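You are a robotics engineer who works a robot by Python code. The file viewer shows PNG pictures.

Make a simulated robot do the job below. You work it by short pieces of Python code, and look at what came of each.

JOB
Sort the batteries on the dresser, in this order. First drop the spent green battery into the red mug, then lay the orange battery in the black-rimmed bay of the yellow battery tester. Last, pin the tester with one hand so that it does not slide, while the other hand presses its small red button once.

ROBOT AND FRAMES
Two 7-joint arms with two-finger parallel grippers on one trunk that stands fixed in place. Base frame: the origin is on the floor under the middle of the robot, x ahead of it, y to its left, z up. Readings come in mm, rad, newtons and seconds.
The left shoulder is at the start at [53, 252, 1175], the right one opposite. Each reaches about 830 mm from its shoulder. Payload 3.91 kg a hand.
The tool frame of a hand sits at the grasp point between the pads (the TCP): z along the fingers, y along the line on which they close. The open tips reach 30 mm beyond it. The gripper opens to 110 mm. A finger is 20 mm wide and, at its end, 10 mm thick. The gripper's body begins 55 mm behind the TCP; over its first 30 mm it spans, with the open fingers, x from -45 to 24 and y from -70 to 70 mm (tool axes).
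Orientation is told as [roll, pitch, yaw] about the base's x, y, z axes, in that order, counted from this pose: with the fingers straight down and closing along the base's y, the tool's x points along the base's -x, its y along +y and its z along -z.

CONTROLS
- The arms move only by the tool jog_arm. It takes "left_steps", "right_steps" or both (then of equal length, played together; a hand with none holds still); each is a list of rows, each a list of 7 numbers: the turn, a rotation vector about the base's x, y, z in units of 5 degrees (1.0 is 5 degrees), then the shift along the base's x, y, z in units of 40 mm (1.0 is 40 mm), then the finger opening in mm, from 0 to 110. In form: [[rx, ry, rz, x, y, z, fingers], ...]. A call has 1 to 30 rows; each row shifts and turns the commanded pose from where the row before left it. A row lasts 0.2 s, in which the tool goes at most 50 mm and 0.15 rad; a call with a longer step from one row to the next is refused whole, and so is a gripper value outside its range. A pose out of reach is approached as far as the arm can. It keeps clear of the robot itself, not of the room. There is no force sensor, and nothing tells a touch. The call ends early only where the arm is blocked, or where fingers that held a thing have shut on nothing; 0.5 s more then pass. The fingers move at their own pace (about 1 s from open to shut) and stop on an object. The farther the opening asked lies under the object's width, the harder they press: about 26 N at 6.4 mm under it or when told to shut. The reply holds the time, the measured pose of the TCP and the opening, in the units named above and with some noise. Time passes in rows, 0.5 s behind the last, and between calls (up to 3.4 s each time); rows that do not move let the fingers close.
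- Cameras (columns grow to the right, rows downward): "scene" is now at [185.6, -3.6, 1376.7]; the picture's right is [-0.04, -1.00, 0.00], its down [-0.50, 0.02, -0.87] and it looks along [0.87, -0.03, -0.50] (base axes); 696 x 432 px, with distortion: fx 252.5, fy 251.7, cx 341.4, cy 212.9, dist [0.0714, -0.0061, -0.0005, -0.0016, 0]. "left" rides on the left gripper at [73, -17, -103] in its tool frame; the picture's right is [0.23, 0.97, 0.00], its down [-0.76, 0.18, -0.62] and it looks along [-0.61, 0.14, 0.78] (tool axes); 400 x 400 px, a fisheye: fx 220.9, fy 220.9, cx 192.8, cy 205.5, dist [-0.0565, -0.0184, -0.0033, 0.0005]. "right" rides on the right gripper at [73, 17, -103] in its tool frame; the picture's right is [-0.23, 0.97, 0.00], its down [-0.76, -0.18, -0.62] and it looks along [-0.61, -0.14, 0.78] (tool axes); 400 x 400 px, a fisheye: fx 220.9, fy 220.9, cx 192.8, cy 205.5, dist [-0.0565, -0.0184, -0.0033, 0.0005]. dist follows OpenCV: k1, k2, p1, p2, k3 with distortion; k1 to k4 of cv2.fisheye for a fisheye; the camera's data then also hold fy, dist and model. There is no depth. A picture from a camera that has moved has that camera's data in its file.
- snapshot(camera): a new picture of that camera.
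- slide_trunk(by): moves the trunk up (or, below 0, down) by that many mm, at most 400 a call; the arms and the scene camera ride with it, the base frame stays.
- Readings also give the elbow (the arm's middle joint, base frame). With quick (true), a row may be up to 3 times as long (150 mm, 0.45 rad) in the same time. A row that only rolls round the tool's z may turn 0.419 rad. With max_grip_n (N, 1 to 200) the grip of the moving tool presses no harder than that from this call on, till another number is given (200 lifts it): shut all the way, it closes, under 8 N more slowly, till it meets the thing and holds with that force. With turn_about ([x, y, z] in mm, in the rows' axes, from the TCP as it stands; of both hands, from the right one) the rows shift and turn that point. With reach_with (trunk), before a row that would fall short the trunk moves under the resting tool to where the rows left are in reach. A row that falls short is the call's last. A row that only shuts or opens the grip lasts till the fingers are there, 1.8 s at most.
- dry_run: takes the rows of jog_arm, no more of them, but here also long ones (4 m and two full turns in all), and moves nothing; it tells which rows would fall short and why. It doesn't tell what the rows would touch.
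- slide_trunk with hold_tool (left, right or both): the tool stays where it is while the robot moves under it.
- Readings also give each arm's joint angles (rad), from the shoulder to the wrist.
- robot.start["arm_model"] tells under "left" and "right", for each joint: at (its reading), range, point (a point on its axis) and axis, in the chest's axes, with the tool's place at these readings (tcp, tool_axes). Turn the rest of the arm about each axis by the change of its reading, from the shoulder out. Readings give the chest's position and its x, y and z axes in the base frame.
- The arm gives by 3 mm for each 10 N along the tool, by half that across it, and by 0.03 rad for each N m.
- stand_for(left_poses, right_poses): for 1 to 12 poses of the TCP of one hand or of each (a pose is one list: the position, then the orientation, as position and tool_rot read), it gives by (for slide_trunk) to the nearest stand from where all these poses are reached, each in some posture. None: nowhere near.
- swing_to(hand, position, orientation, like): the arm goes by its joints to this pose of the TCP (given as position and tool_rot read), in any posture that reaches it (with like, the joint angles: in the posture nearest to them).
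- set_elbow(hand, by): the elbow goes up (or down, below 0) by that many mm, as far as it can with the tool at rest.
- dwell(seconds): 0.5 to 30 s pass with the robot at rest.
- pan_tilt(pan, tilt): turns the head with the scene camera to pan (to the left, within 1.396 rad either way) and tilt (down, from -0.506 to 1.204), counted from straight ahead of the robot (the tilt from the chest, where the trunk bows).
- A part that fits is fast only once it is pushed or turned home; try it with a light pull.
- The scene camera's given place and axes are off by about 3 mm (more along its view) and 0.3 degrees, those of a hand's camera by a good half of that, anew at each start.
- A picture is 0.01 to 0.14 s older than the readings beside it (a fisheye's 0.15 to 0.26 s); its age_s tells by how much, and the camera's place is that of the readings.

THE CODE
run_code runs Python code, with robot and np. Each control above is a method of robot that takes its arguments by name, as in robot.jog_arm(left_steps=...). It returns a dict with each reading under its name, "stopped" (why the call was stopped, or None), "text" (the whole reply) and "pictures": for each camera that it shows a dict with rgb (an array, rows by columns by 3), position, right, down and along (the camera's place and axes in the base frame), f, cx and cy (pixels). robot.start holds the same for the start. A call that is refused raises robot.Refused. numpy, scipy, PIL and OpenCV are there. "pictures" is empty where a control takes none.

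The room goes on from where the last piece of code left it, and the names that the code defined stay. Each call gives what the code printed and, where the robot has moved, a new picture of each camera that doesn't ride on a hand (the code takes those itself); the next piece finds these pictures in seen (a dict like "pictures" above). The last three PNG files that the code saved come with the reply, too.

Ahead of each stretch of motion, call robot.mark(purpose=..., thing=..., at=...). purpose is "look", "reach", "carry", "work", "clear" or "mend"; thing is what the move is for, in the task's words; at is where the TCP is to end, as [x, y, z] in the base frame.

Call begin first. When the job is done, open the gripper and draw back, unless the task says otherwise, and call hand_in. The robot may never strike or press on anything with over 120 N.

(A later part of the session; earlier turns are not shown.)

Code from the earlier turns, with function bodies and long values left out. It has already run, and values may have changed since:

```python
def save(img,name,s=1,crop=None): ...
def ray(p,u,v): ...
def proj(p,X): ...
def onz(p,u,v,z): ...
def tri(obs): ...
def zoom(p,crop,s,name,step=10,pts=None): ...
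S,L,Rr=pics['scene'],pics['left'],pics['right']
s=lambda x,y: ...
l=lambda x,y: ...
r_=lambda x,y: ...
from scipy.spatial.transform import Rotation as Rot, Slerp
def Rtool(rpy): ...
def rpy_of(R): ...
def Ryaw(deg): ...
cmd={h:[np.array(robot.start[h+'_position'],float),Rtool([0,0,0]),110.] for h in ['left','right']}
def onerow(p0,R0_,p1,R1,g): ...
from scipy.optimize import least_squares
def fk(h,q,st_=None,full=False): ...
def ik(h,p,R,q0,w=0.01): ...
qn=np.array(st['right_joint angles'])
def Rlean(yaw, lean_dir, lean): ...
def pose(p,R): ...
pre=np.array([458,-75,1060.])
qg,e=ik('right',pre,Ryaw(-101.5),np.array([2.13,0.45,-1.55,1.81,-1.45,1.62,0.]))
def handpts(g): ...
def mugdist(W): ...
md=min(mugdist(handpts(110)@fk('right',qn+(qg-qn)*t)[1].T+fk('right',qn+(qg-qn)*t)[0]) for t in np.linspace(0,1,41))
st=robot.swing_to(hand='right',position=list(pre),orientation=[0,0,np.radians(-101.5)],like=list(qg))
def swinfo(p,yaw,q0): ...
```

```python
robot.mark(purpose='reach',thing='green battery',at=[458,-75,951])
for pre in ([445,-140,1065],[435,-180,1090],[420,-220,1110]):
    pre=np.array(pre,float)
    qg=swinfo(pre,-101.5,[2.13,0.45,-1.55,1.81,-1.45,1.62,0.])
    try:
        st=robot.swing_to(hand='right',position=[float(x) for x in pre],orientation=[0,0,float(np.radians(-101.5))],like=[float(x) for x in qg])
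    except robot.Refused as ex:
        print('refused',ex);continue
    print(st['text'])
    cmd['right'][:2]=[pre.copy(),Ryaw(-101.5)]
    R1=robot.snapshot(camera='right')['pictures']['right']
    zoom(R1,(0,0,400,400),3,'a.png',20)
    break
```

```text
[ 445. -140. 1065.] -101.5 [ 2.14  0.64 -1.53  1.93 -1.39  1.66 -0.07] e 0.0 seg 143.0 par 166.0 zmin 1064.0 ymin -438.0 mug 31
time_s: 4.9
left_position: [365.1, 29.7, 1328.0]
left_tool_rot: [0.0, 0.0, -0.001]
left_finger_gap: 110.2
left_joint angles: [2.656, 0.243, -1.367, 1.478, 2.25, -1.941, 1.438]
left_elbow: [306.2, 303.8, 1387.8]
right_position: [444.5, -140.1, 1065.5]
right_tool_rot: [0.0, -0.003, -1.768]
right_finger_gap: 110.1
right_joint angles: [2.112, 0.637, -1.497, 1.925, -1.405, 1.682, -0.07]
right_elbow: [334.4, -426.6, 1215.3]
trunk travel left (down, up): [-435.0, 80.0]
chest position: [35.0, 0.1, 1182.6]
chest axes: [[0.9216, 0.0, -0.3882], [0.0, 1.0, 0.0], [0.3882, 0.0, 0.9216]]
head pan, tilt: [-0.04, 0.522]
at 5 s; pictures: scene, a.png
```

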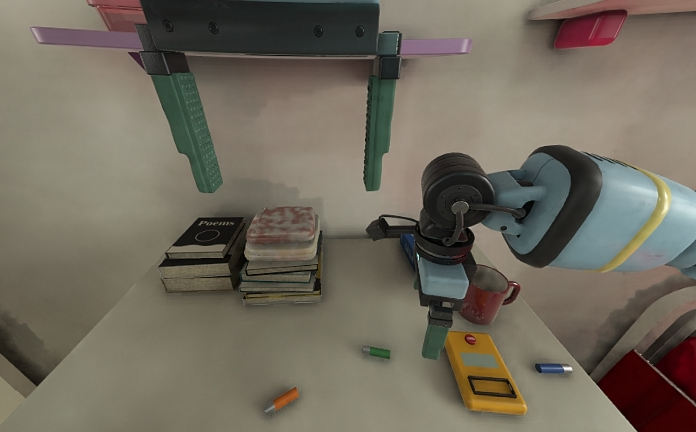

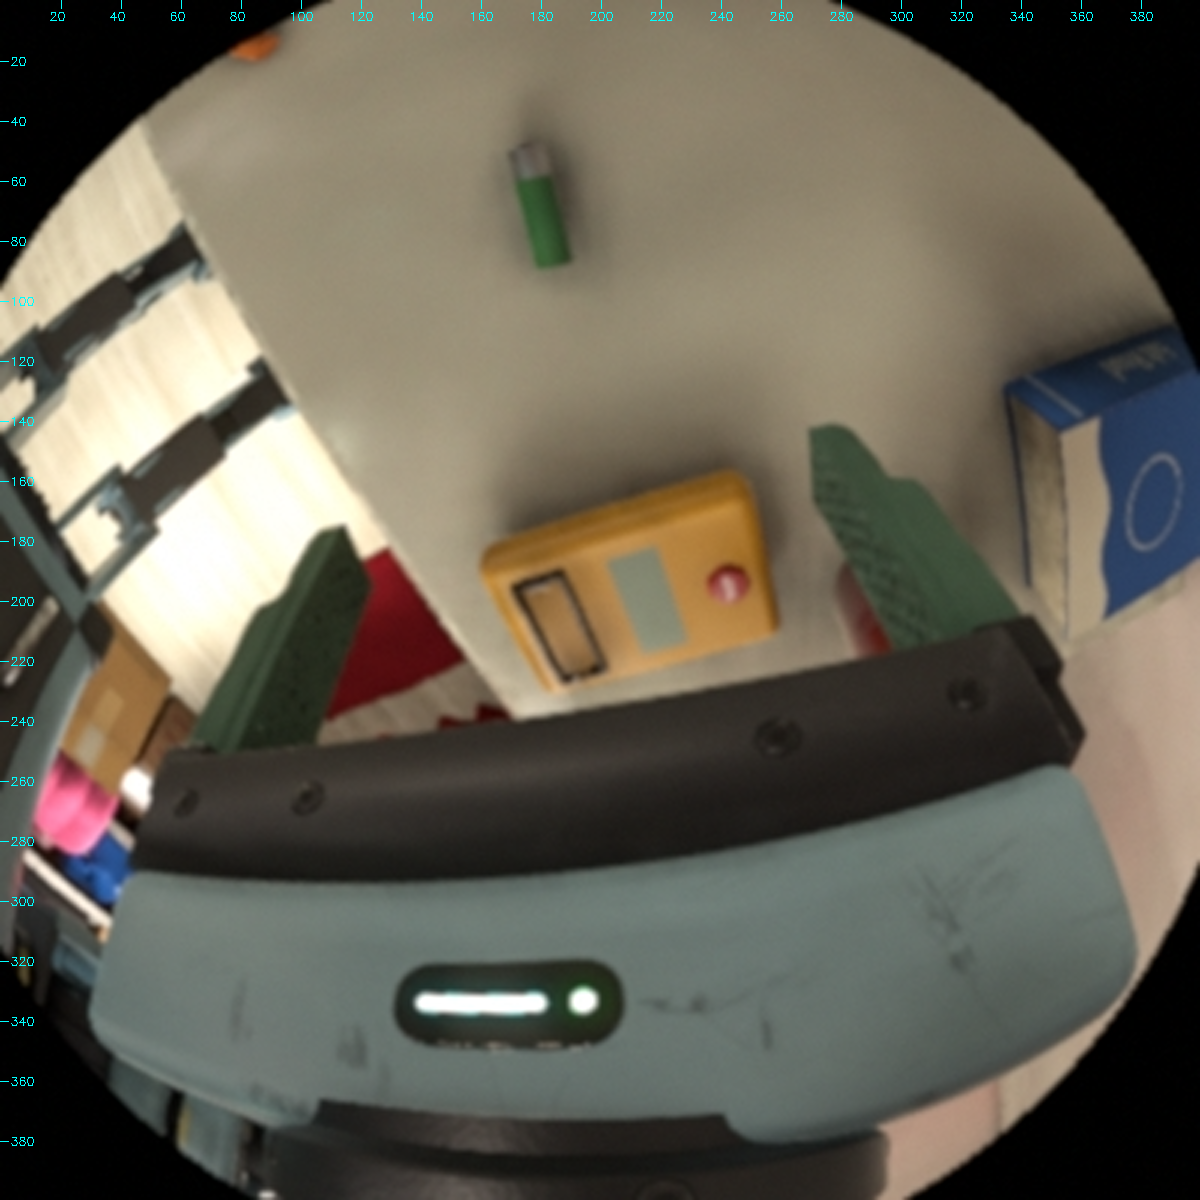

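```python
def snap(c,n=4):
    ps=[robot.snapshot(camera=c)['pictures'][c] for _ in range(n)]
    p=dict(ps[-1]);p['rgb']=np.mean([q['rgb'] for q in ps],0).round().astype(np.uint8)
    for k in ['position','right','down','along']: p[k]=np.mean([q[k] for q in ps],0)
    return p
R1=snap('right')
print({k:v for k,v in R1.items() if k!='rgb'})
zoom(R1,(150,35,210,100),14,'a.png',10)
zoom(R1,(150,145,270,240),10,'b.png',10)
Rm=Rtool(st['right_tool_rot']);pm=np.array(st['right_position'])
tp=np.array([[x,y,30] for x in (-10,10) for y in (-65,-55,55,65)])
zoom(R1,(80,120,320,230),5,'c.png',20,proj(R1,tp@Rm.T+pm))
```

```text
{'position': array([ 475.5,  -71.6, 1167.5]), 'right': array([ 0.9092, -0.4163, -0.0014]), 'down': array([-0.324 , -0.7096,  0.6256]), 'along': array([-0.2615, -0.5683, -0.7801]), 'f': 220.9, 'cx': 192.8, 'cy': 205.5, 'fy': 220.9, 'dist': array([-0.0565, -0.0184, -0.0033,  0.0005]), 'model': 'fisheye', 'age_s': 0.174}
at 5 s; pictures: a.png, b.png, c.png
```

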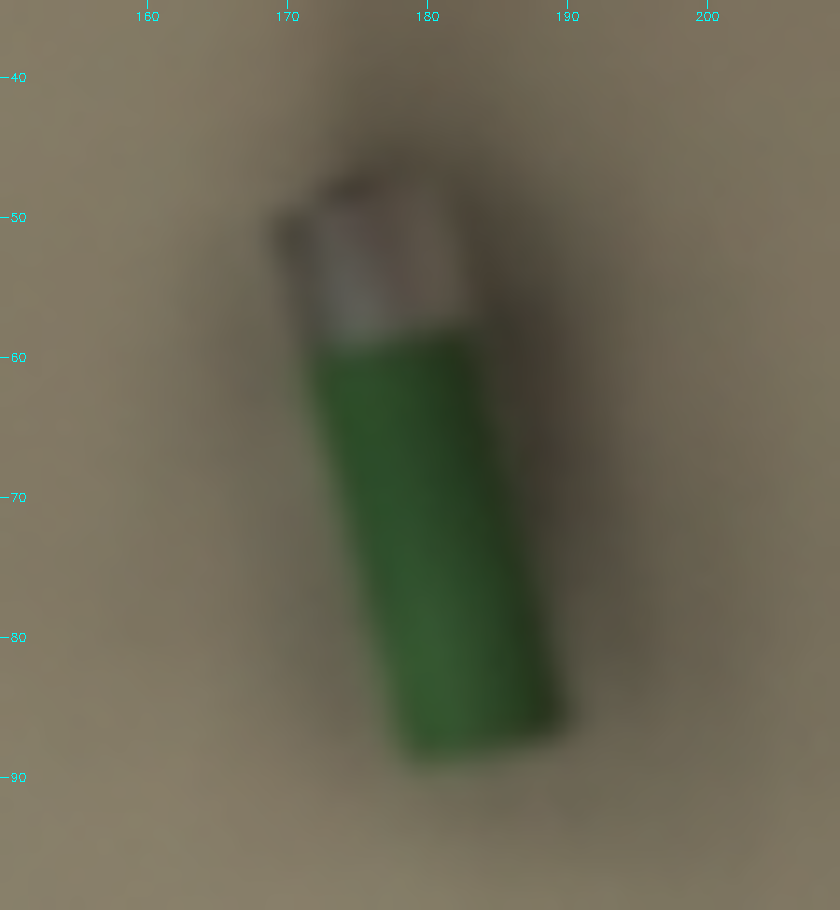

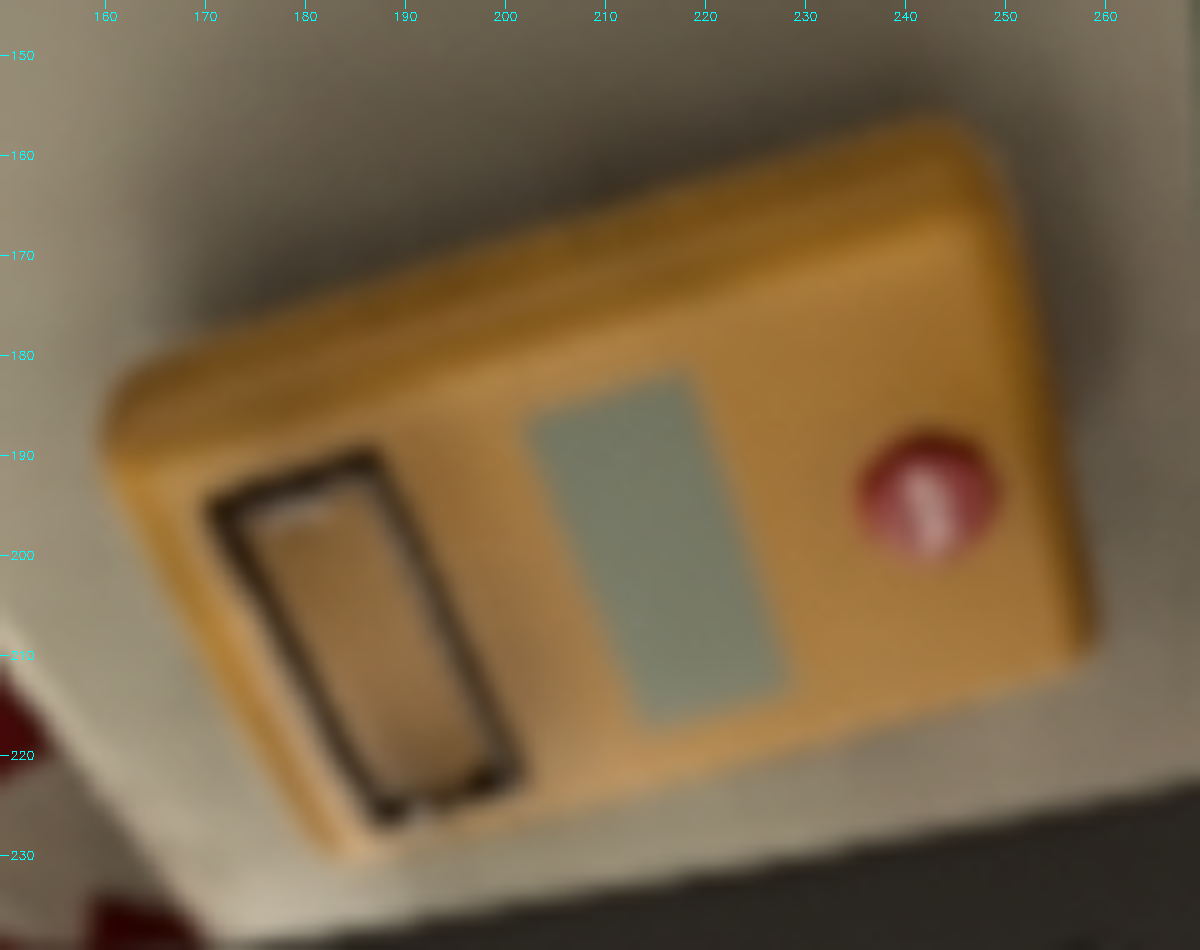

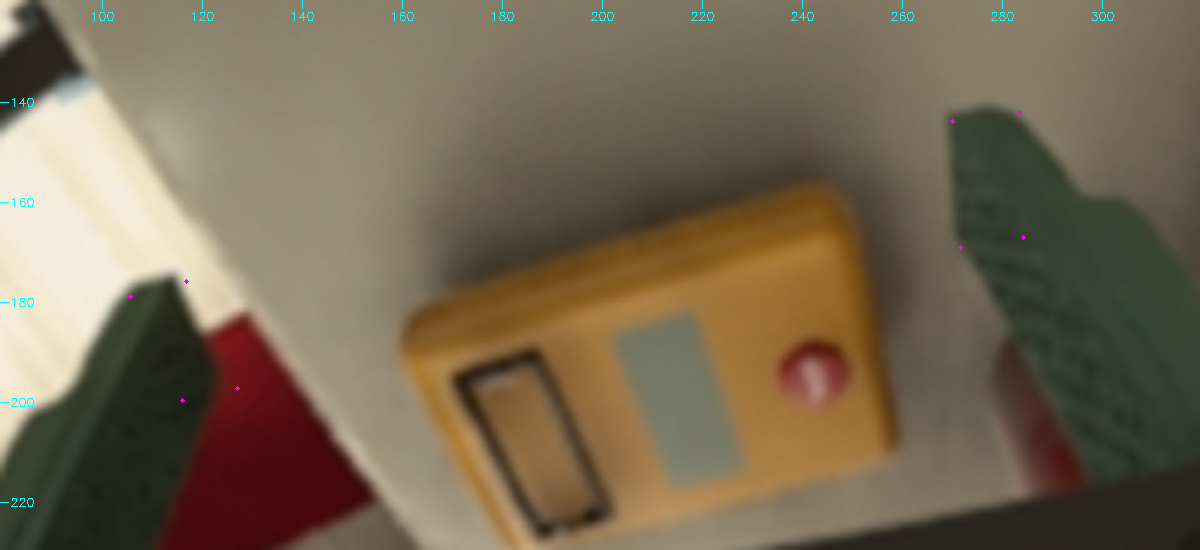

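```python
for p_,n_ in [(S,'scene'),(L,'left'),(Rr,'right'),(R1,'right')]: p_['cam']=n_
def Z(p,x0,y0,sc): return lambda x,y:(p,x0+x/sc-.5,y0+y/sc-.5)
a1=Z(R1,150,35,14);b1=Z(R1,150,145,10);c1=Z(R1,80,120,5)
OBS={'button':[s(602,442),l(283,326),r_(514,402),b1(930,507)],
'gend':[s(200,523),l(620,313),r_(854,305),a1(487,752)],
'gcap':[s(62,497),l(733,351),r_(960,326),a1(360,190)],
'bayFL':[s(592,632),l(364,189),r_(590,217),b1(374,468)],
'bayFR':[s(790,648),l(248,179),r_(421,224),b1(520,785)],
'bayNR':[s(828,730),l(256,132),r_(415,160),b1(378,826)],
'bayNL':[s(622,713),l(372,141),r_(590,156),b1(214,516)],
'dFL':[s(549,512),l(348,282),r_(590,329),b1(690,367)],
'dFR':[s(712,522),l(240,269),r_(430,341),b1(795,688)],
'dNR':[s(745,590),l(247,219),r_(424,274),b1(646,734)],
'dNL':[s(573,578),l(357,228),r_(590,267),b1(520,420)],
'mug':[s(680,141),l(117,555),r_(417,742)],
'book':[s(358,168),r_(603,720),(R1,334.5,128.3)],
'oend':[(S,296.8,391.2),l(1041,261),r_(1142,185)],
'ocap':[(S,264.6,410.6),l(1166,237),r_(1188,152)]}
FIX=[(c1(176,274),Rm@[10,-55,30]+pm),(c1(947,113),Rm@[10,55,30]+pm)]
def corr(p,d):
    q=dict(p);B=np.stack([p['right'],p['down'],p['along']],1)
    q['position']=p['position']+B@d[:3];B2=B@Rot.from_rotvec(d[3:]).as_matrix()
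    q['right'],q['down'],q['along']=B2.T;return q
CAMS=['scene','left','right']
def bundle(show=True):
    global DC,PT
    names=list(OBS);X0=np.array([tri(OBS[n])[0] for n in names])
    sig=np.array([[2,2,4,.004,.004,.004],[1.2,1.2,2,.0025,.0025,.0025],[1.2,1.2,2,.0025,.0025,.0025]])
    def f(x):
        D=dict(zip(CAMS,x[:18].reshape(3,6)*sig));X=x[18:].reshape(-1,3);res=[x[:18]]
        for n,P in zip(names,X):
            for p,u,v in OBS[n]: res.append((proj(corr(p,D[p['cam']]),P)[0]-[u,v])/.5)
        for (p,u,v),P in FIX: res.append((proj(corr(p,D[p['cam']]),P)[0]-[u,v])/.7)
        return np.concatenate(res)
    o=least_squares(f,np.r_[np.zeros(18),X0.ravel()],loss='soft_l1')
    DC=dict(zip(CAMS,o.x[:18].reshape(3,6)*sig));PT=dict(zip(names,o.x[18:].reshape(-1,3)))
    if show:
        print('rms',np.sqrt(np.mean(o.fun[18:]**2)))
        for c in CAMS: print(c,DC[c][:3].round(1),np.degrees(DC[c][3:]).round(2))
        for n in names: print(n,PT[n].round(1))
bundle()
C=lambda p:corr(p,DC[p['cam']])
```

```text
rms 0.4877976573672057
scene [-0.4  0.9 -2.2] [-0.17 -0.17 -0.04]
left [-0.8  0.1  0.3] [-0.03 -0.22  0.09]
right [1.  0.7 1. ] [-0.11 -0.01 -0.02]
button [ 465.7 -245.   946.8]
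gend [453.4 -99.6 923.3]
gcap [465.  -50.8 922.8]
bayFL [ 404.3 -211.3  945.8]
bayFR [ 399.4 -268.1  946.4]
bayNR [ 378.1 -266.4  946.3]
bayNL [ 382.9 -209.4  945.9]
dFL [ 444.3 -215.9  942.7]
dFR [ 440.  -269.9  943.1]
dNR [ 418.1 -268.4  943.1]
dNL [ 422.2 -213.9  943.1]
mug [ 548.6 -300.4 1010.2]
book [ 626.6 -212.4  917.7]
oend [401.   59.7 925. ]
ocap [382.6 106.2 915.4]
at 5 s; pictures: none, as the robot has not moved
```

```python
from scipy.ndimage import gaussian_filter1d
def plan(h,wps,v=30.,w=0.10,blend=15,n=None):
    """wps: (pos,R,grip); flowing path with rounded corners, eased ends; v mm a row"""
    P=[cmd[h][0]]+[np.array(a[0],float) for a in wps];Rs=[cmd[h][1]]+[a[1] for a in wps];G=[cmd[h][2]]+[a[2] for a in wps]
    seg=[max(np.linalg.norm(P[i+1]-P[i]),Rot.from_matrix(Rs[i+1]@Rs[i].T).magnitude()*v/w,1e-3) for i in range(len(wps))]
    k=np.r_[0,np.cumsum(seg)];T=k[-1];u=np.linspace(0,T,801)
    D=np.stack([np.interp(u,k,np.array(P)[:,j]) for j in range(3)],1)
    if len(wps)>1 and blend:
        E=np.r_[2*D[0]-D[:0:-1],D,2*D[-1]-D[-2::-1]];D=gaussian_filter1d(E,blend/(T/800),axis=0)[800:1601]
    n=n or max(2,int(np.ceil(T/v*1.3)))
    tt=np.linspace(0,1,401);sp=np.minimum(1,np.minimum(tt,1-tt)/.23)+1e-6;cs=np.r_[0,np.cumsum((sp[1:]+sp[:-1])/2)];cs/=cs[-1]
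    ss=np.clip(np.interp(np.linspace(0,1,n+1),tt,cs)*T,0,T)
    sl=Slerp(k,Rot.from_matrix(Rs))(ss).as_matrix();pp=np.stack([np.interp(ss,u,D[:,j]) for j in range(3)],1);gg=np.interp(ss,k,G)
    rows=[[float(x) for x in onerow(pp[i],sl[i],pp[i+1],sl[i+1],gg[i+1])] for i in range(n)]
    return dict(rows=rows,end=[P[-1],Rs[-1],G[-1]],pp=pp,RR=sl)
def show(h):
    print(h,'cmd',cmd[h][0].round(1),'meas',st[h+'_position'],'rot err',Rot.from_matrix(Rtool(st[h+'_tool_rot'])@cmd[h][1].T).as_rotvec().round(4),'gap',st[h+'_finger_gap'],'q',st[h+'_joint angles'],'stopped',st['stopped'],'t',st['time_s'])
def run(extra={},**pl):
    global st
    st=robot.jog_arm(**{h+'_steps':p['rows'] for h,p in pl.items()},**extra)
    for h,p in pl.items(): cmd[h]=list(p['end']);show(h)
def dry(**pl):
    t=robot.dry_run(**{h+'_steps':p['rows'] for h,p in pl.items()})['text'];print(t);return t.startswith('every')
def snapc(c,n=4):
    p=snap(c,n);p['cam']=c;return p
Rg=Ryaw(-103)
pl=plan('right',[([457,-85,1025],Rg,55),([459.2,-75.2,985],Rg,40)])
if dry(right=pl):
    run(right=pl)
    R2=snapc('right');zoom(R2,(120,70,260,210),8,'a.png',10,proj(C(R2),[PT['gend'],PT['gcap']]))
    zoom(R2,(0,0,400,400),3,'b.png',20)
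```

```text
every row is in reach
right cmd [459.2 -75.2 985. ] meas [458.7, -75.0, 983.7] rot err [0.0004 0.0019 0.0007] gap 39.6 q [1.977, 0.449, -1.581, 1.813, -1.566, 1.562, 0.021] stopped None t 6.3
at 7 s; pictures: scene, a.png, b.png
```

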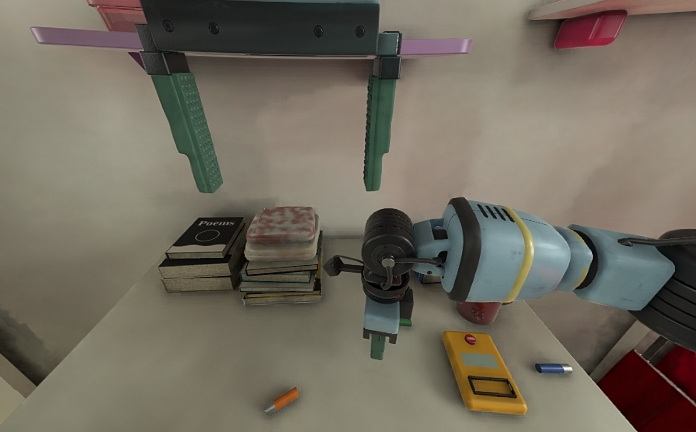

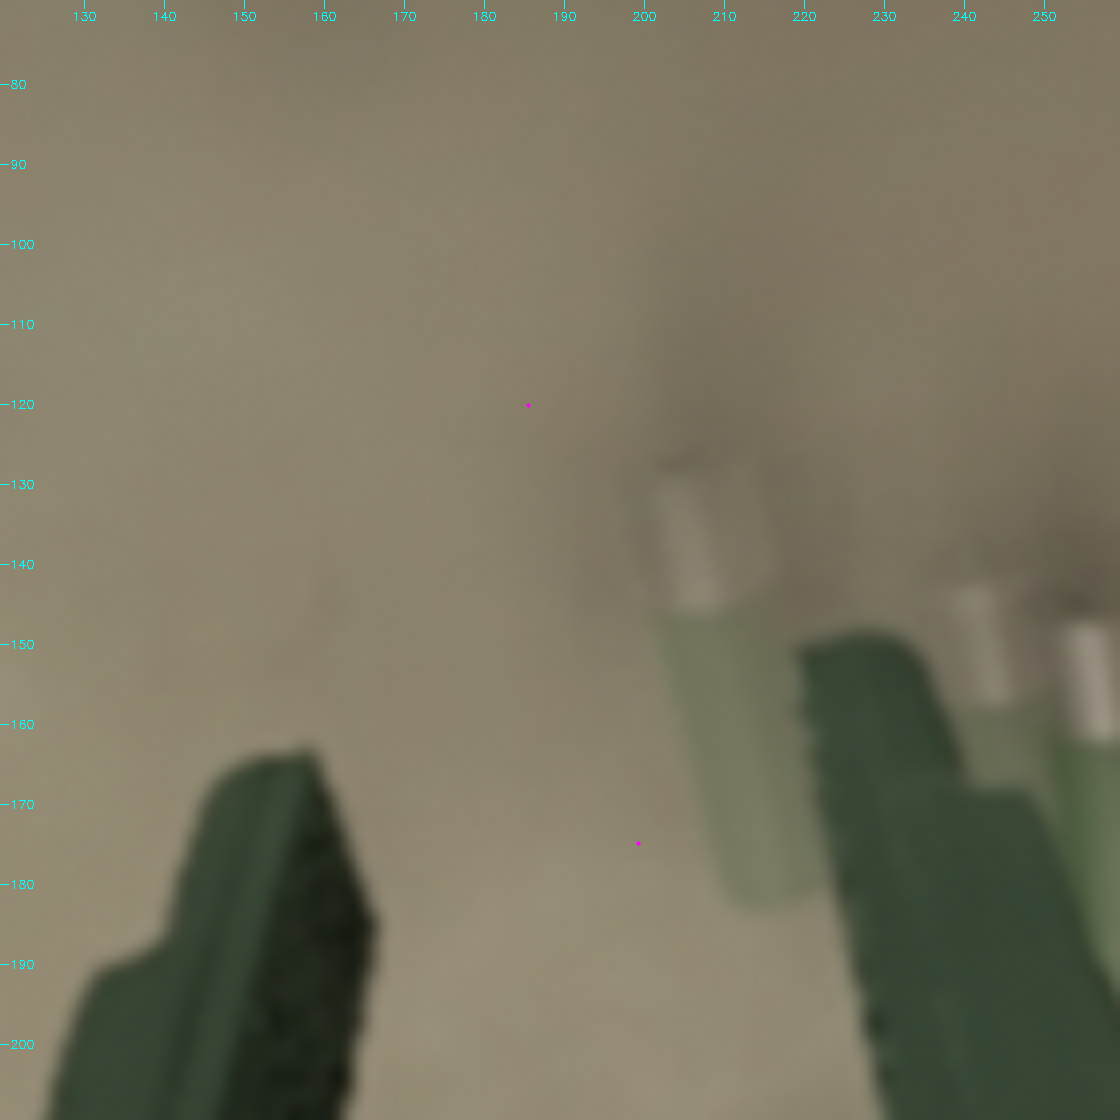

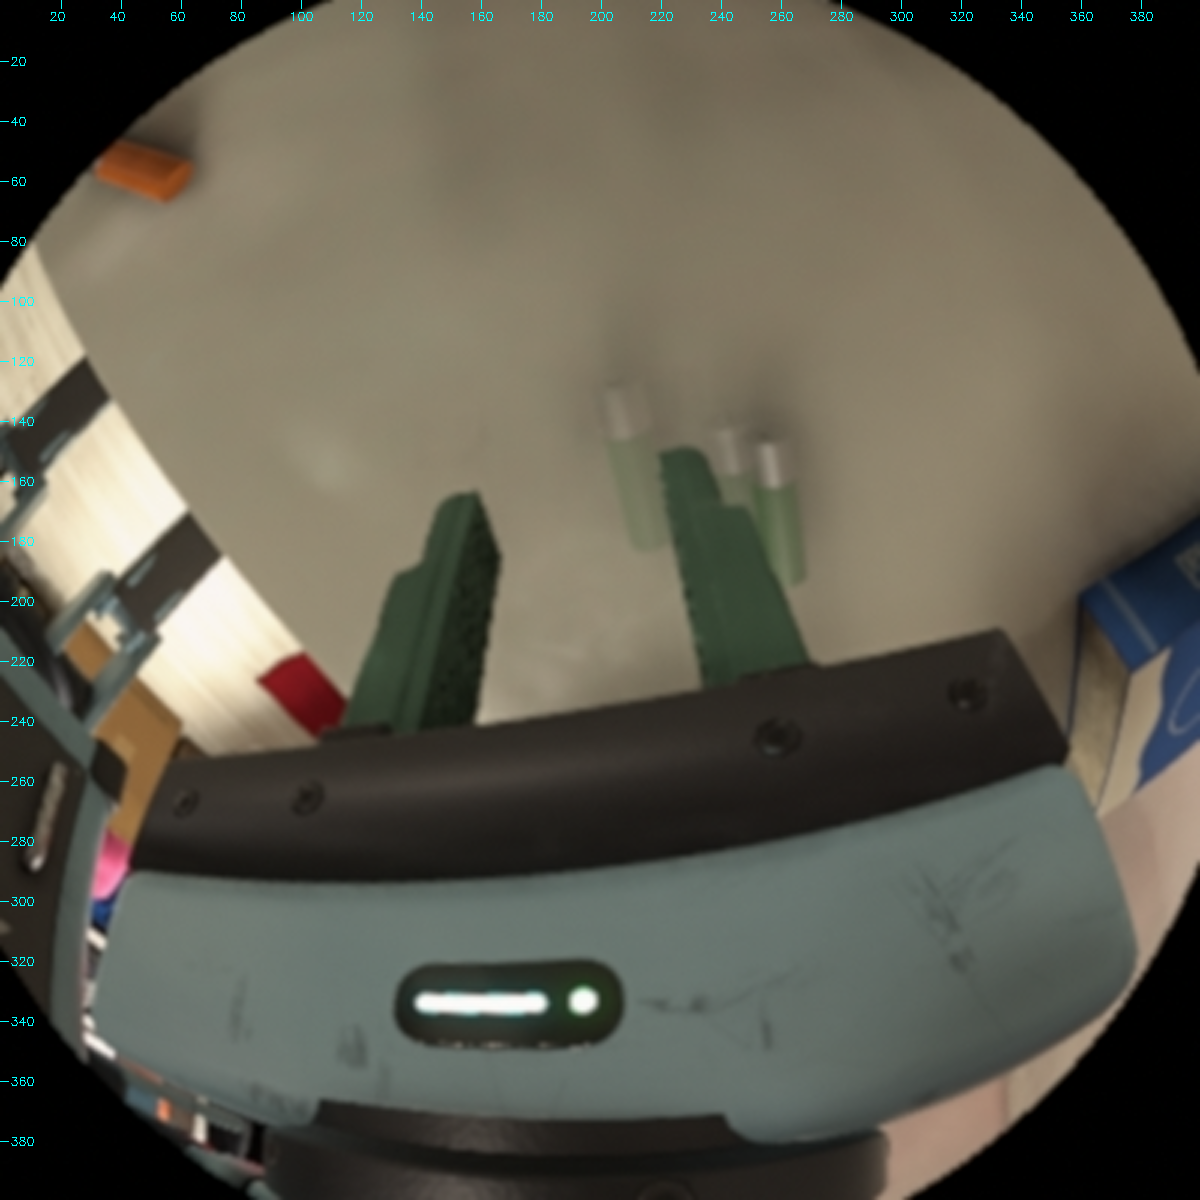

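```python
R2=snapc('right');L2=snapc('left');S2=snapc('scene')
zoom(R2,(200,110,310,220),10,'a.png',10)
zoom(L2,(30,65,240,185),6,'b.png',20)
zoom(S2,(350,250,590,430),5,'c.png',20)
print(R2['position'])
```

```text
[ 490.5   -8.9 1086.8]
at 7 s; pictures: a.png, b.png, c.png
```

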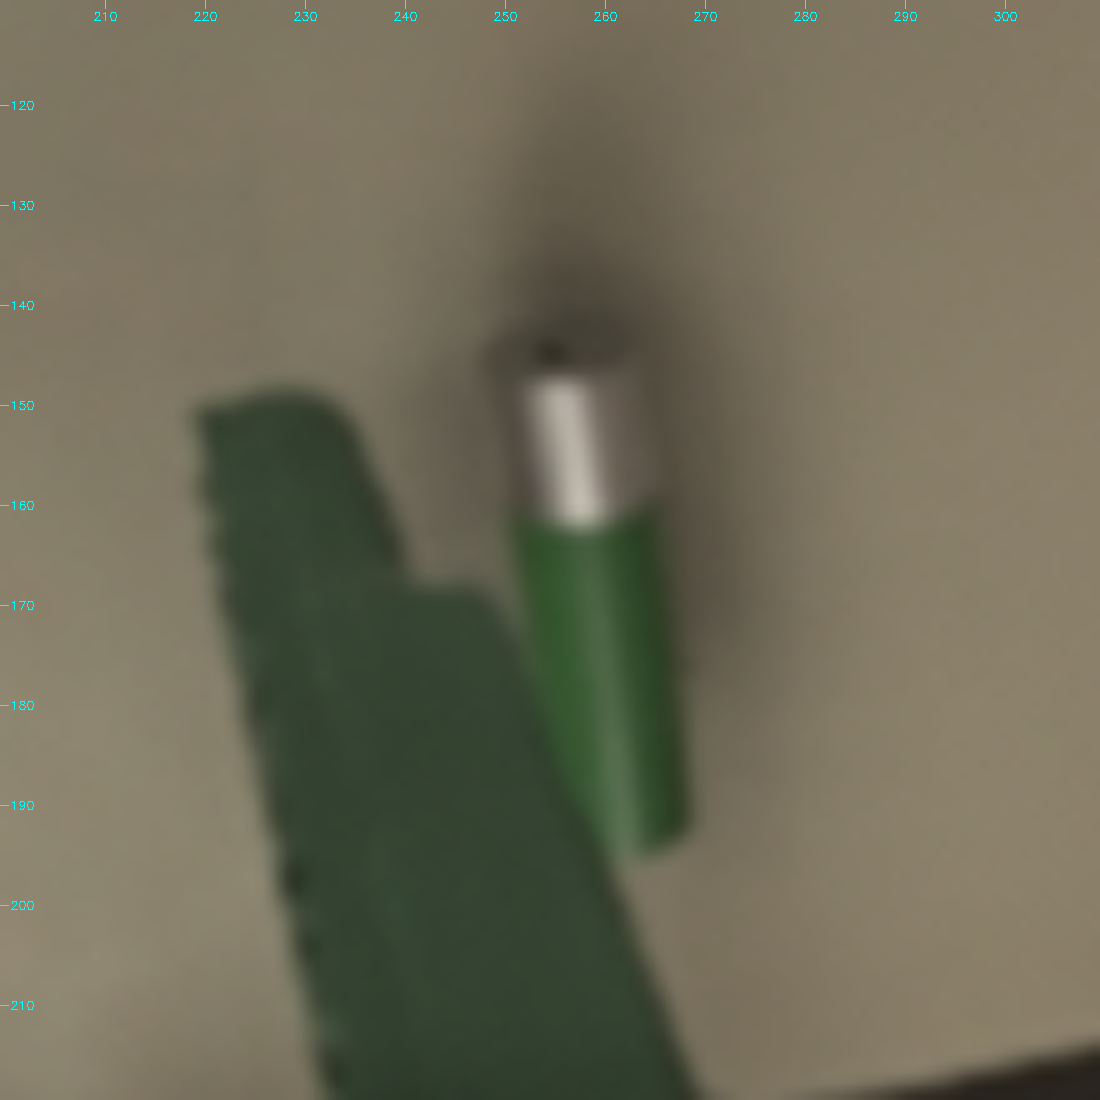

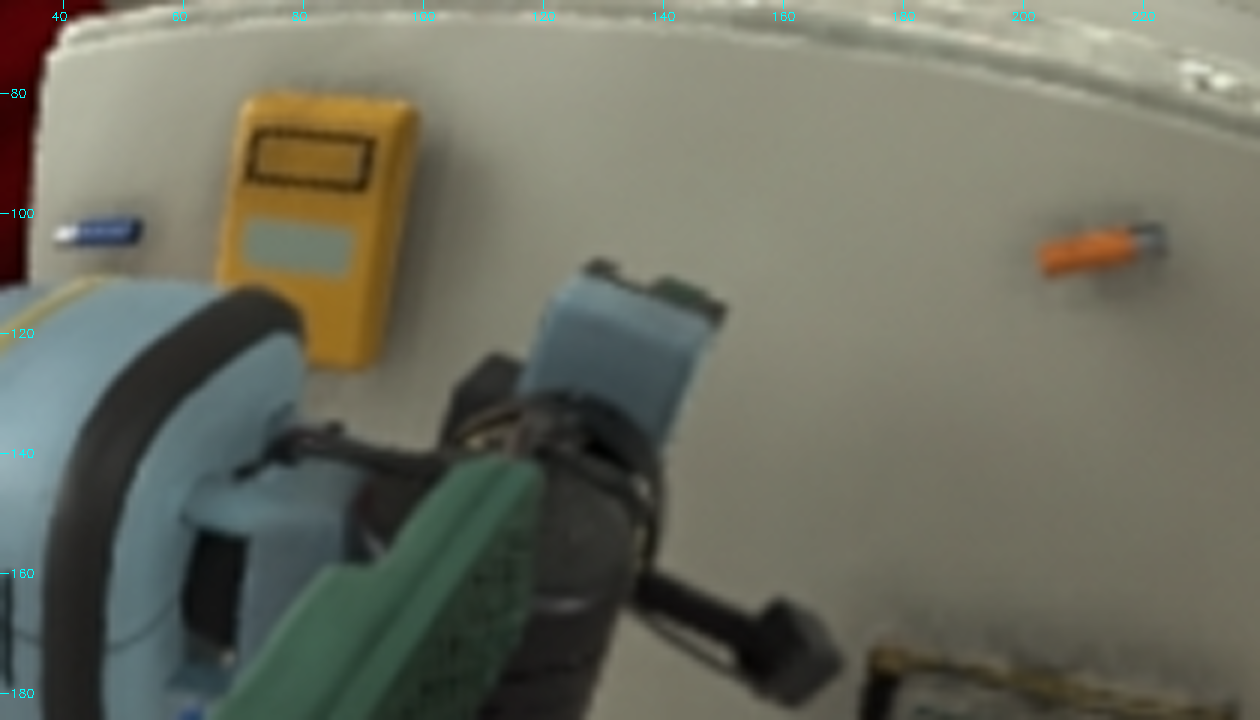

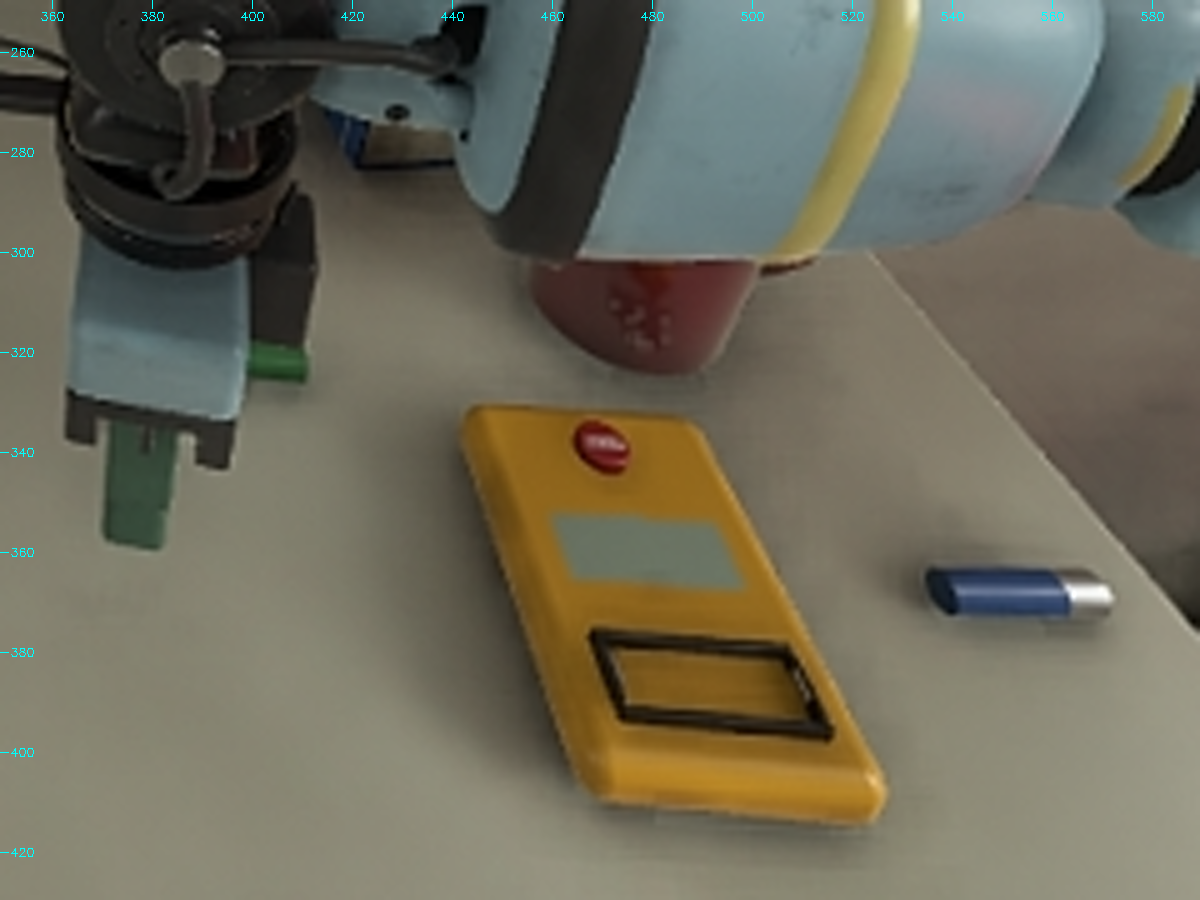

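```python
a2=Z(C(R2),200,110,10);s2=Z(C(S2),350,250,5)
print(tri([a2(623,830),s2(307,364)]))
for z in (922,923.5,925):
    A=onz(*a2(560,350),z);B=onz(*a2(623,830),z);d=A-B
    print(A.round(1),B.round(1),((A+B)/2).round(1),np.linalg.norm(d),np.degrees(np.arctan2(-d[0],d[1])))
print('stack bottom corner',onz(C(S),322,303,917),'top',tri([(C(S),314,236),(C(L),169,227)]))
print('orange end',tri([(C(R2),59.5,60),(C(S),296.8,391.2),(C(L),)+l(1041,261)[1:]]))
```

```text
(array([ 502.6, -145.4,  931.5]), [8.8, 8.8])
[507.7 -93.4 922. ] [ 498.7 -143.   922. ] [ 503.2 -118.2  922. ] 50.424705735301266 -10.358883204284616
[507.6 -92.7 923.5] [ 498.6 -141.8  923.5] [ 503.1 -117.2  923.5] 49.96465612853673 -10.358883204284636
[507.4 -91.9 925. ] [ 498.5 -140.6  925. ] [ 503.  -116.2  925. ] 49.50460652177218 -10.35888320428466
stack bottom corner [575.44267287  26.06935669 917.        ] top (array([ 708.,   44., 1007.]), [3.1, 3.1])
orange end (array([401.9,  59.7, 921.8]), [0.9, 0.6, 0.7])
at 7 s; pictures: none, as the robot has not moved
```

```python
st=robot.dwell(seconds=0.7);show('right')
R2=snapc('right',1);S2=snapc('scene',1)
print(R2['age_s'],S2['age_s'])
zoom(R2,(0,0,400,400),3,'b.png',20)
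zoom(R2,(220,120,330,230),10,'a.png',10)
zoom(S2,(350,250,590,430),5,'c.png',20)
```

```text
right cmd [459.2 -75.2 985. ] meas [458.7, -75.4, 984.0] rot err [0.0014 0.0017 0.0007] gap 39.6 q [1.977, 0.45, -1.581, 1.815, -1.566, 1.562, 0.021] stopped None t 7.4
0.179 0.035
at 7 s; pictures: scene, b.png, a.png, c.png
```

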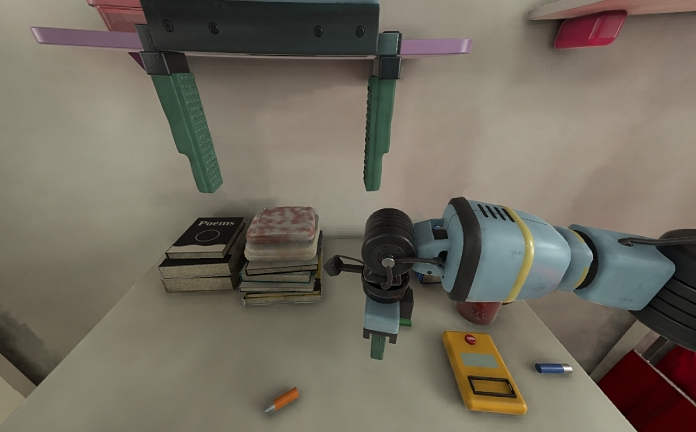

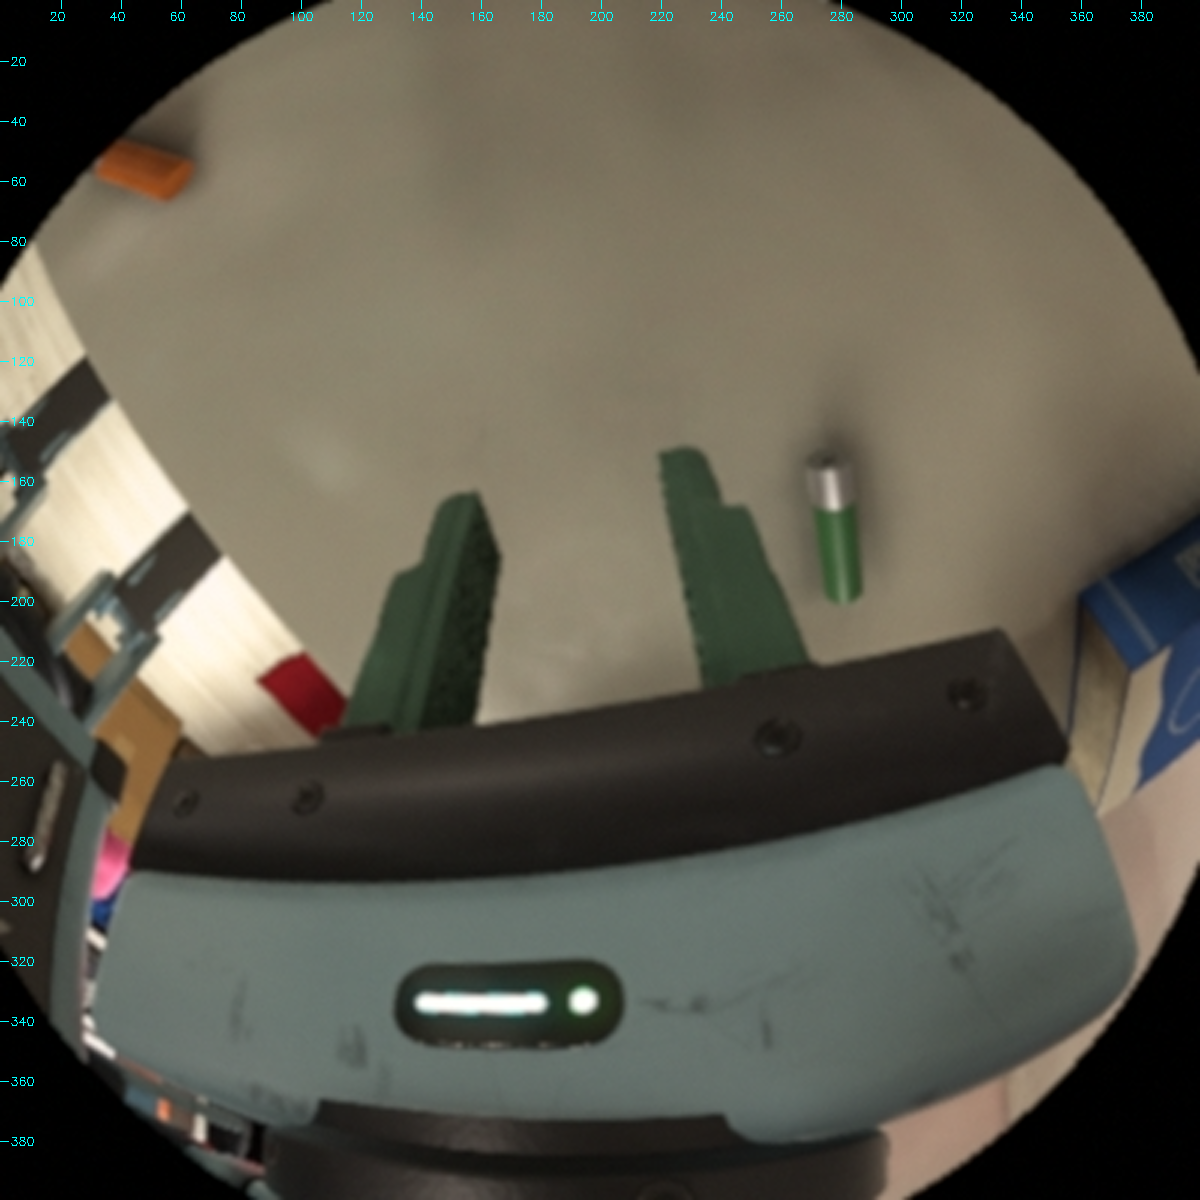

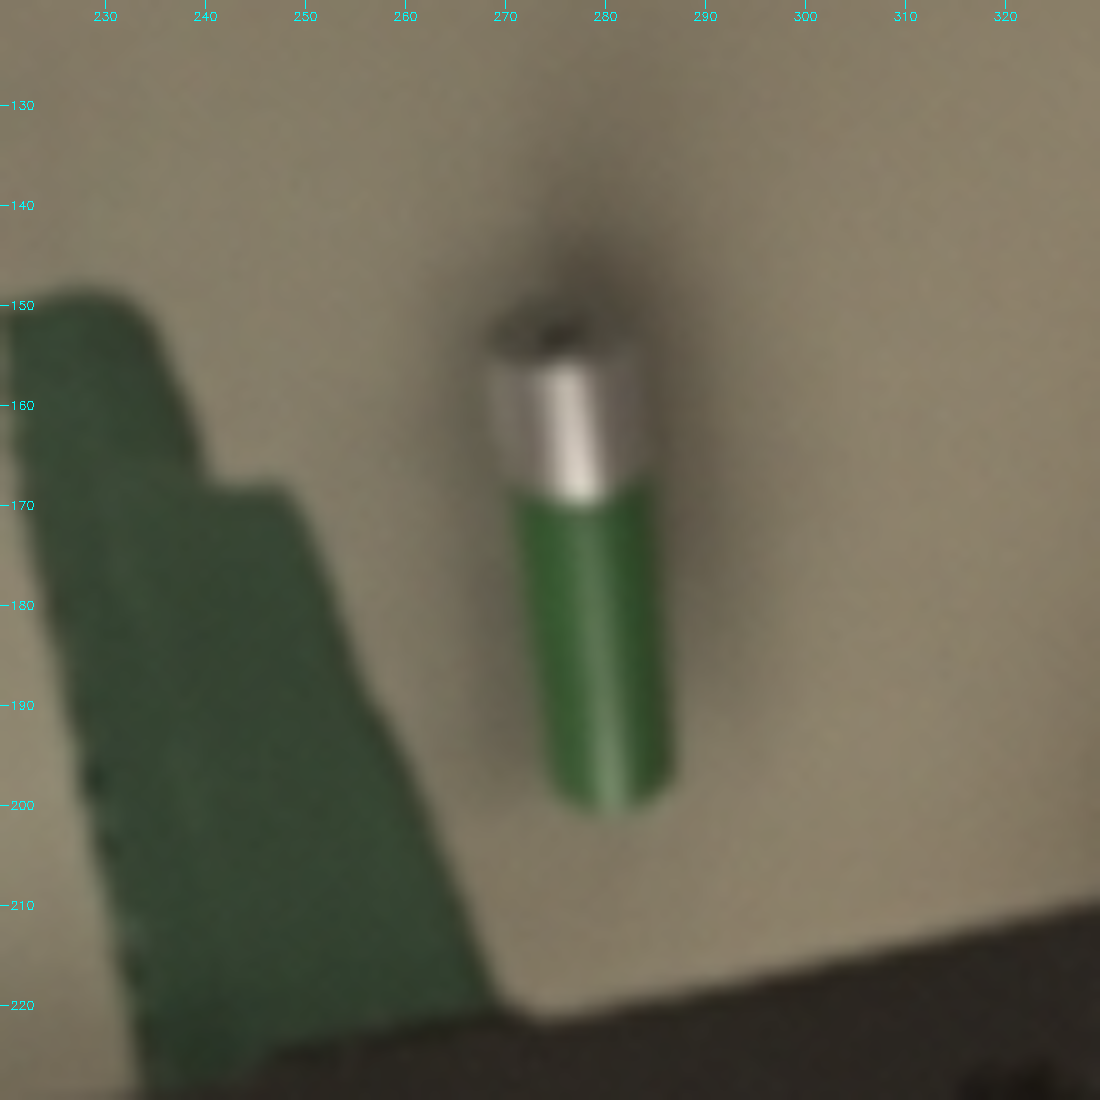

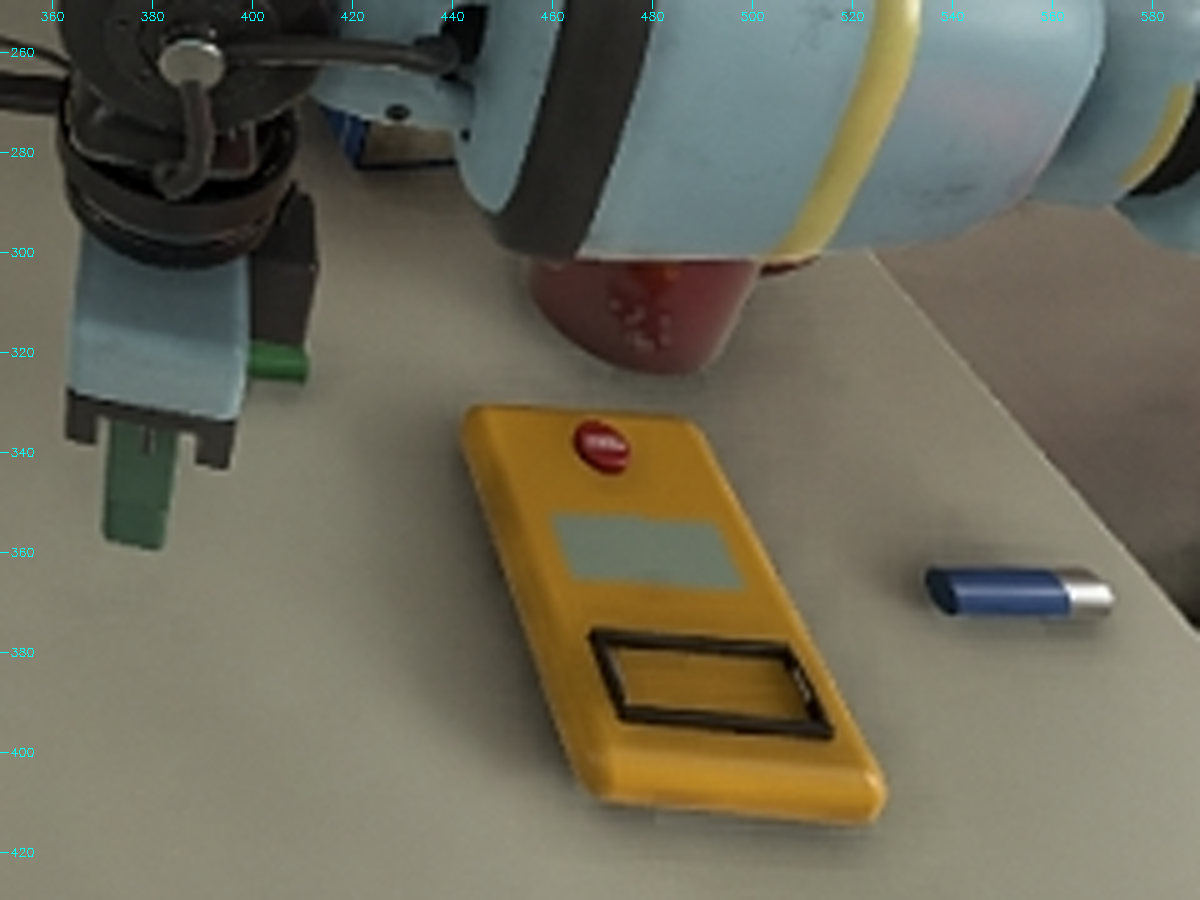

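```python
a2=Z(C(R2),220,120,10);s2=Z(C(S2),350,250,5)
print(tri([a2(613,782),s2(307,364)]))
A=onz(*a2(561,333),923.5);B=onz(*a2(613,782),923.5);d=A-B;G=(A+B)/2;yg=np.degrees(np.arctan2(-d[0],d[1]))
print(A.round(1),B.round(1),G.round(1),np.linalg.norm(d),yg)
assert abs(np.linalg.norm(d)-50)<3 and abs(yg+10)<8
Rg=Ryaw(yg-90)
robot.mark(purpose='reach',thing='green battery',at=[float(G[0]),float(G[1]),950.5])
pl=plan('right',[([G[0],G[1],979],Rg,40),([G[0],G[1],950.5],Rg,40)],v=22,blend=7)
if dry(right=pl):
    run(right=pl)
    R3=snapc('right',1);zoom(R3,(120,90,260,230),8,'a.png',10,proj(C(R3),[A,B]))
```

```text
(array([ 515.1, -155.4,  925. ]), [0.1, 0.1])
[ 522.1 -107.1  923.5] [ 515.4 -156.8  923.5] [ 518.8 -131.9  923.5] 50.198440558499925 -7.7356290468391595
every row is in reach
right cmd [ 518.8 -131.9  950.5] meas [518.6, -131.9, 951.1] rot err [0.0011 0.0009 0.0008] gap 39.6 q [1.93, 0.527, -1.62, 1.634, -1.606, 1.504, -0.332] stopped None t 9.5
at 9 s; pictures: scene, a.png
```

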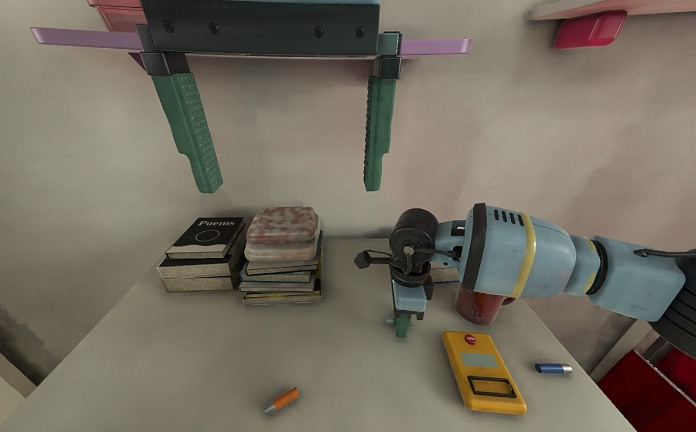

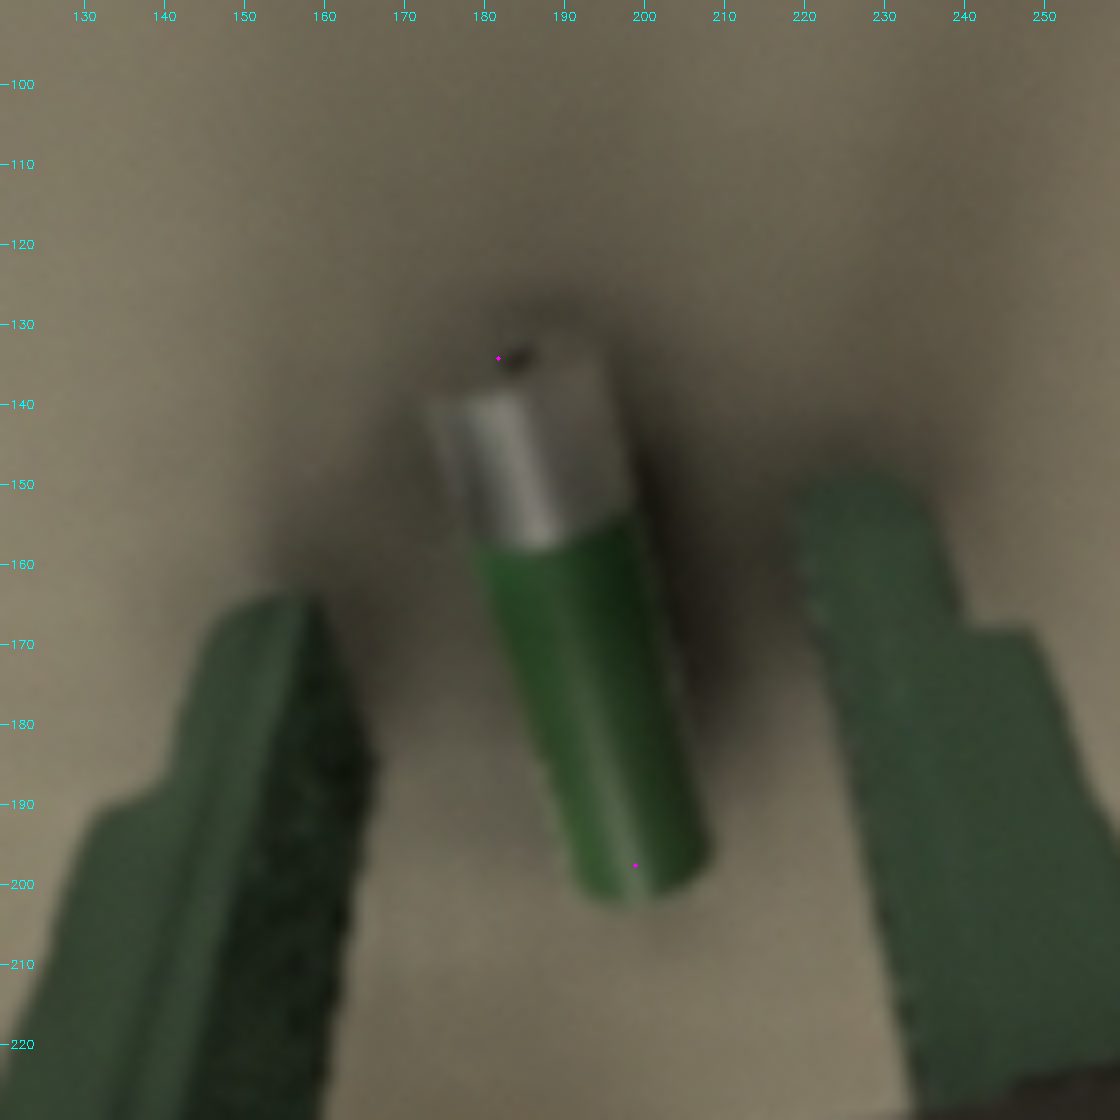

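```python
a3=Z(C(R3),120,90,8)
print(tri([a2(558,335),a3(516,359)]),tri([a2(613,782),a3(641,866),s2(307,364)]))
def grip(h,g,dz=0,**extra):
    rows=([[0,0,0,0,0,dz/40,g]] if dz else [])+[[0,0,0,0,0,0,g]]
    run(extra=extra,**{h:dict(rows=rows,end=[cmd[h][0]+[0,0,dz],cmd[h][1],g])})
grip('right',0,dz=-1.0,max_grip_n=15)
R4=snapc('right',1);zoom(R4,(120,90,260,230),6,'a.png',10)
```

```text
(array([ 522.6, -108.9,  920. ]), [0.3, 0.3]) (array([ 515.7, -156. ,  924.3]), [0.4, 0.6, 0.4])
right cmd [ 518.8 -131.9  949.5] meas [518.6, -134.0, 950.0] rot err [0.0011 0.0009 0.0008] gap 20.5 q [1.929, 0.527, -1.621, 1.634, -1.607, 1.503, -0.332] stopped None t 10.4
at 11 s; pictures: scene, a.png
```

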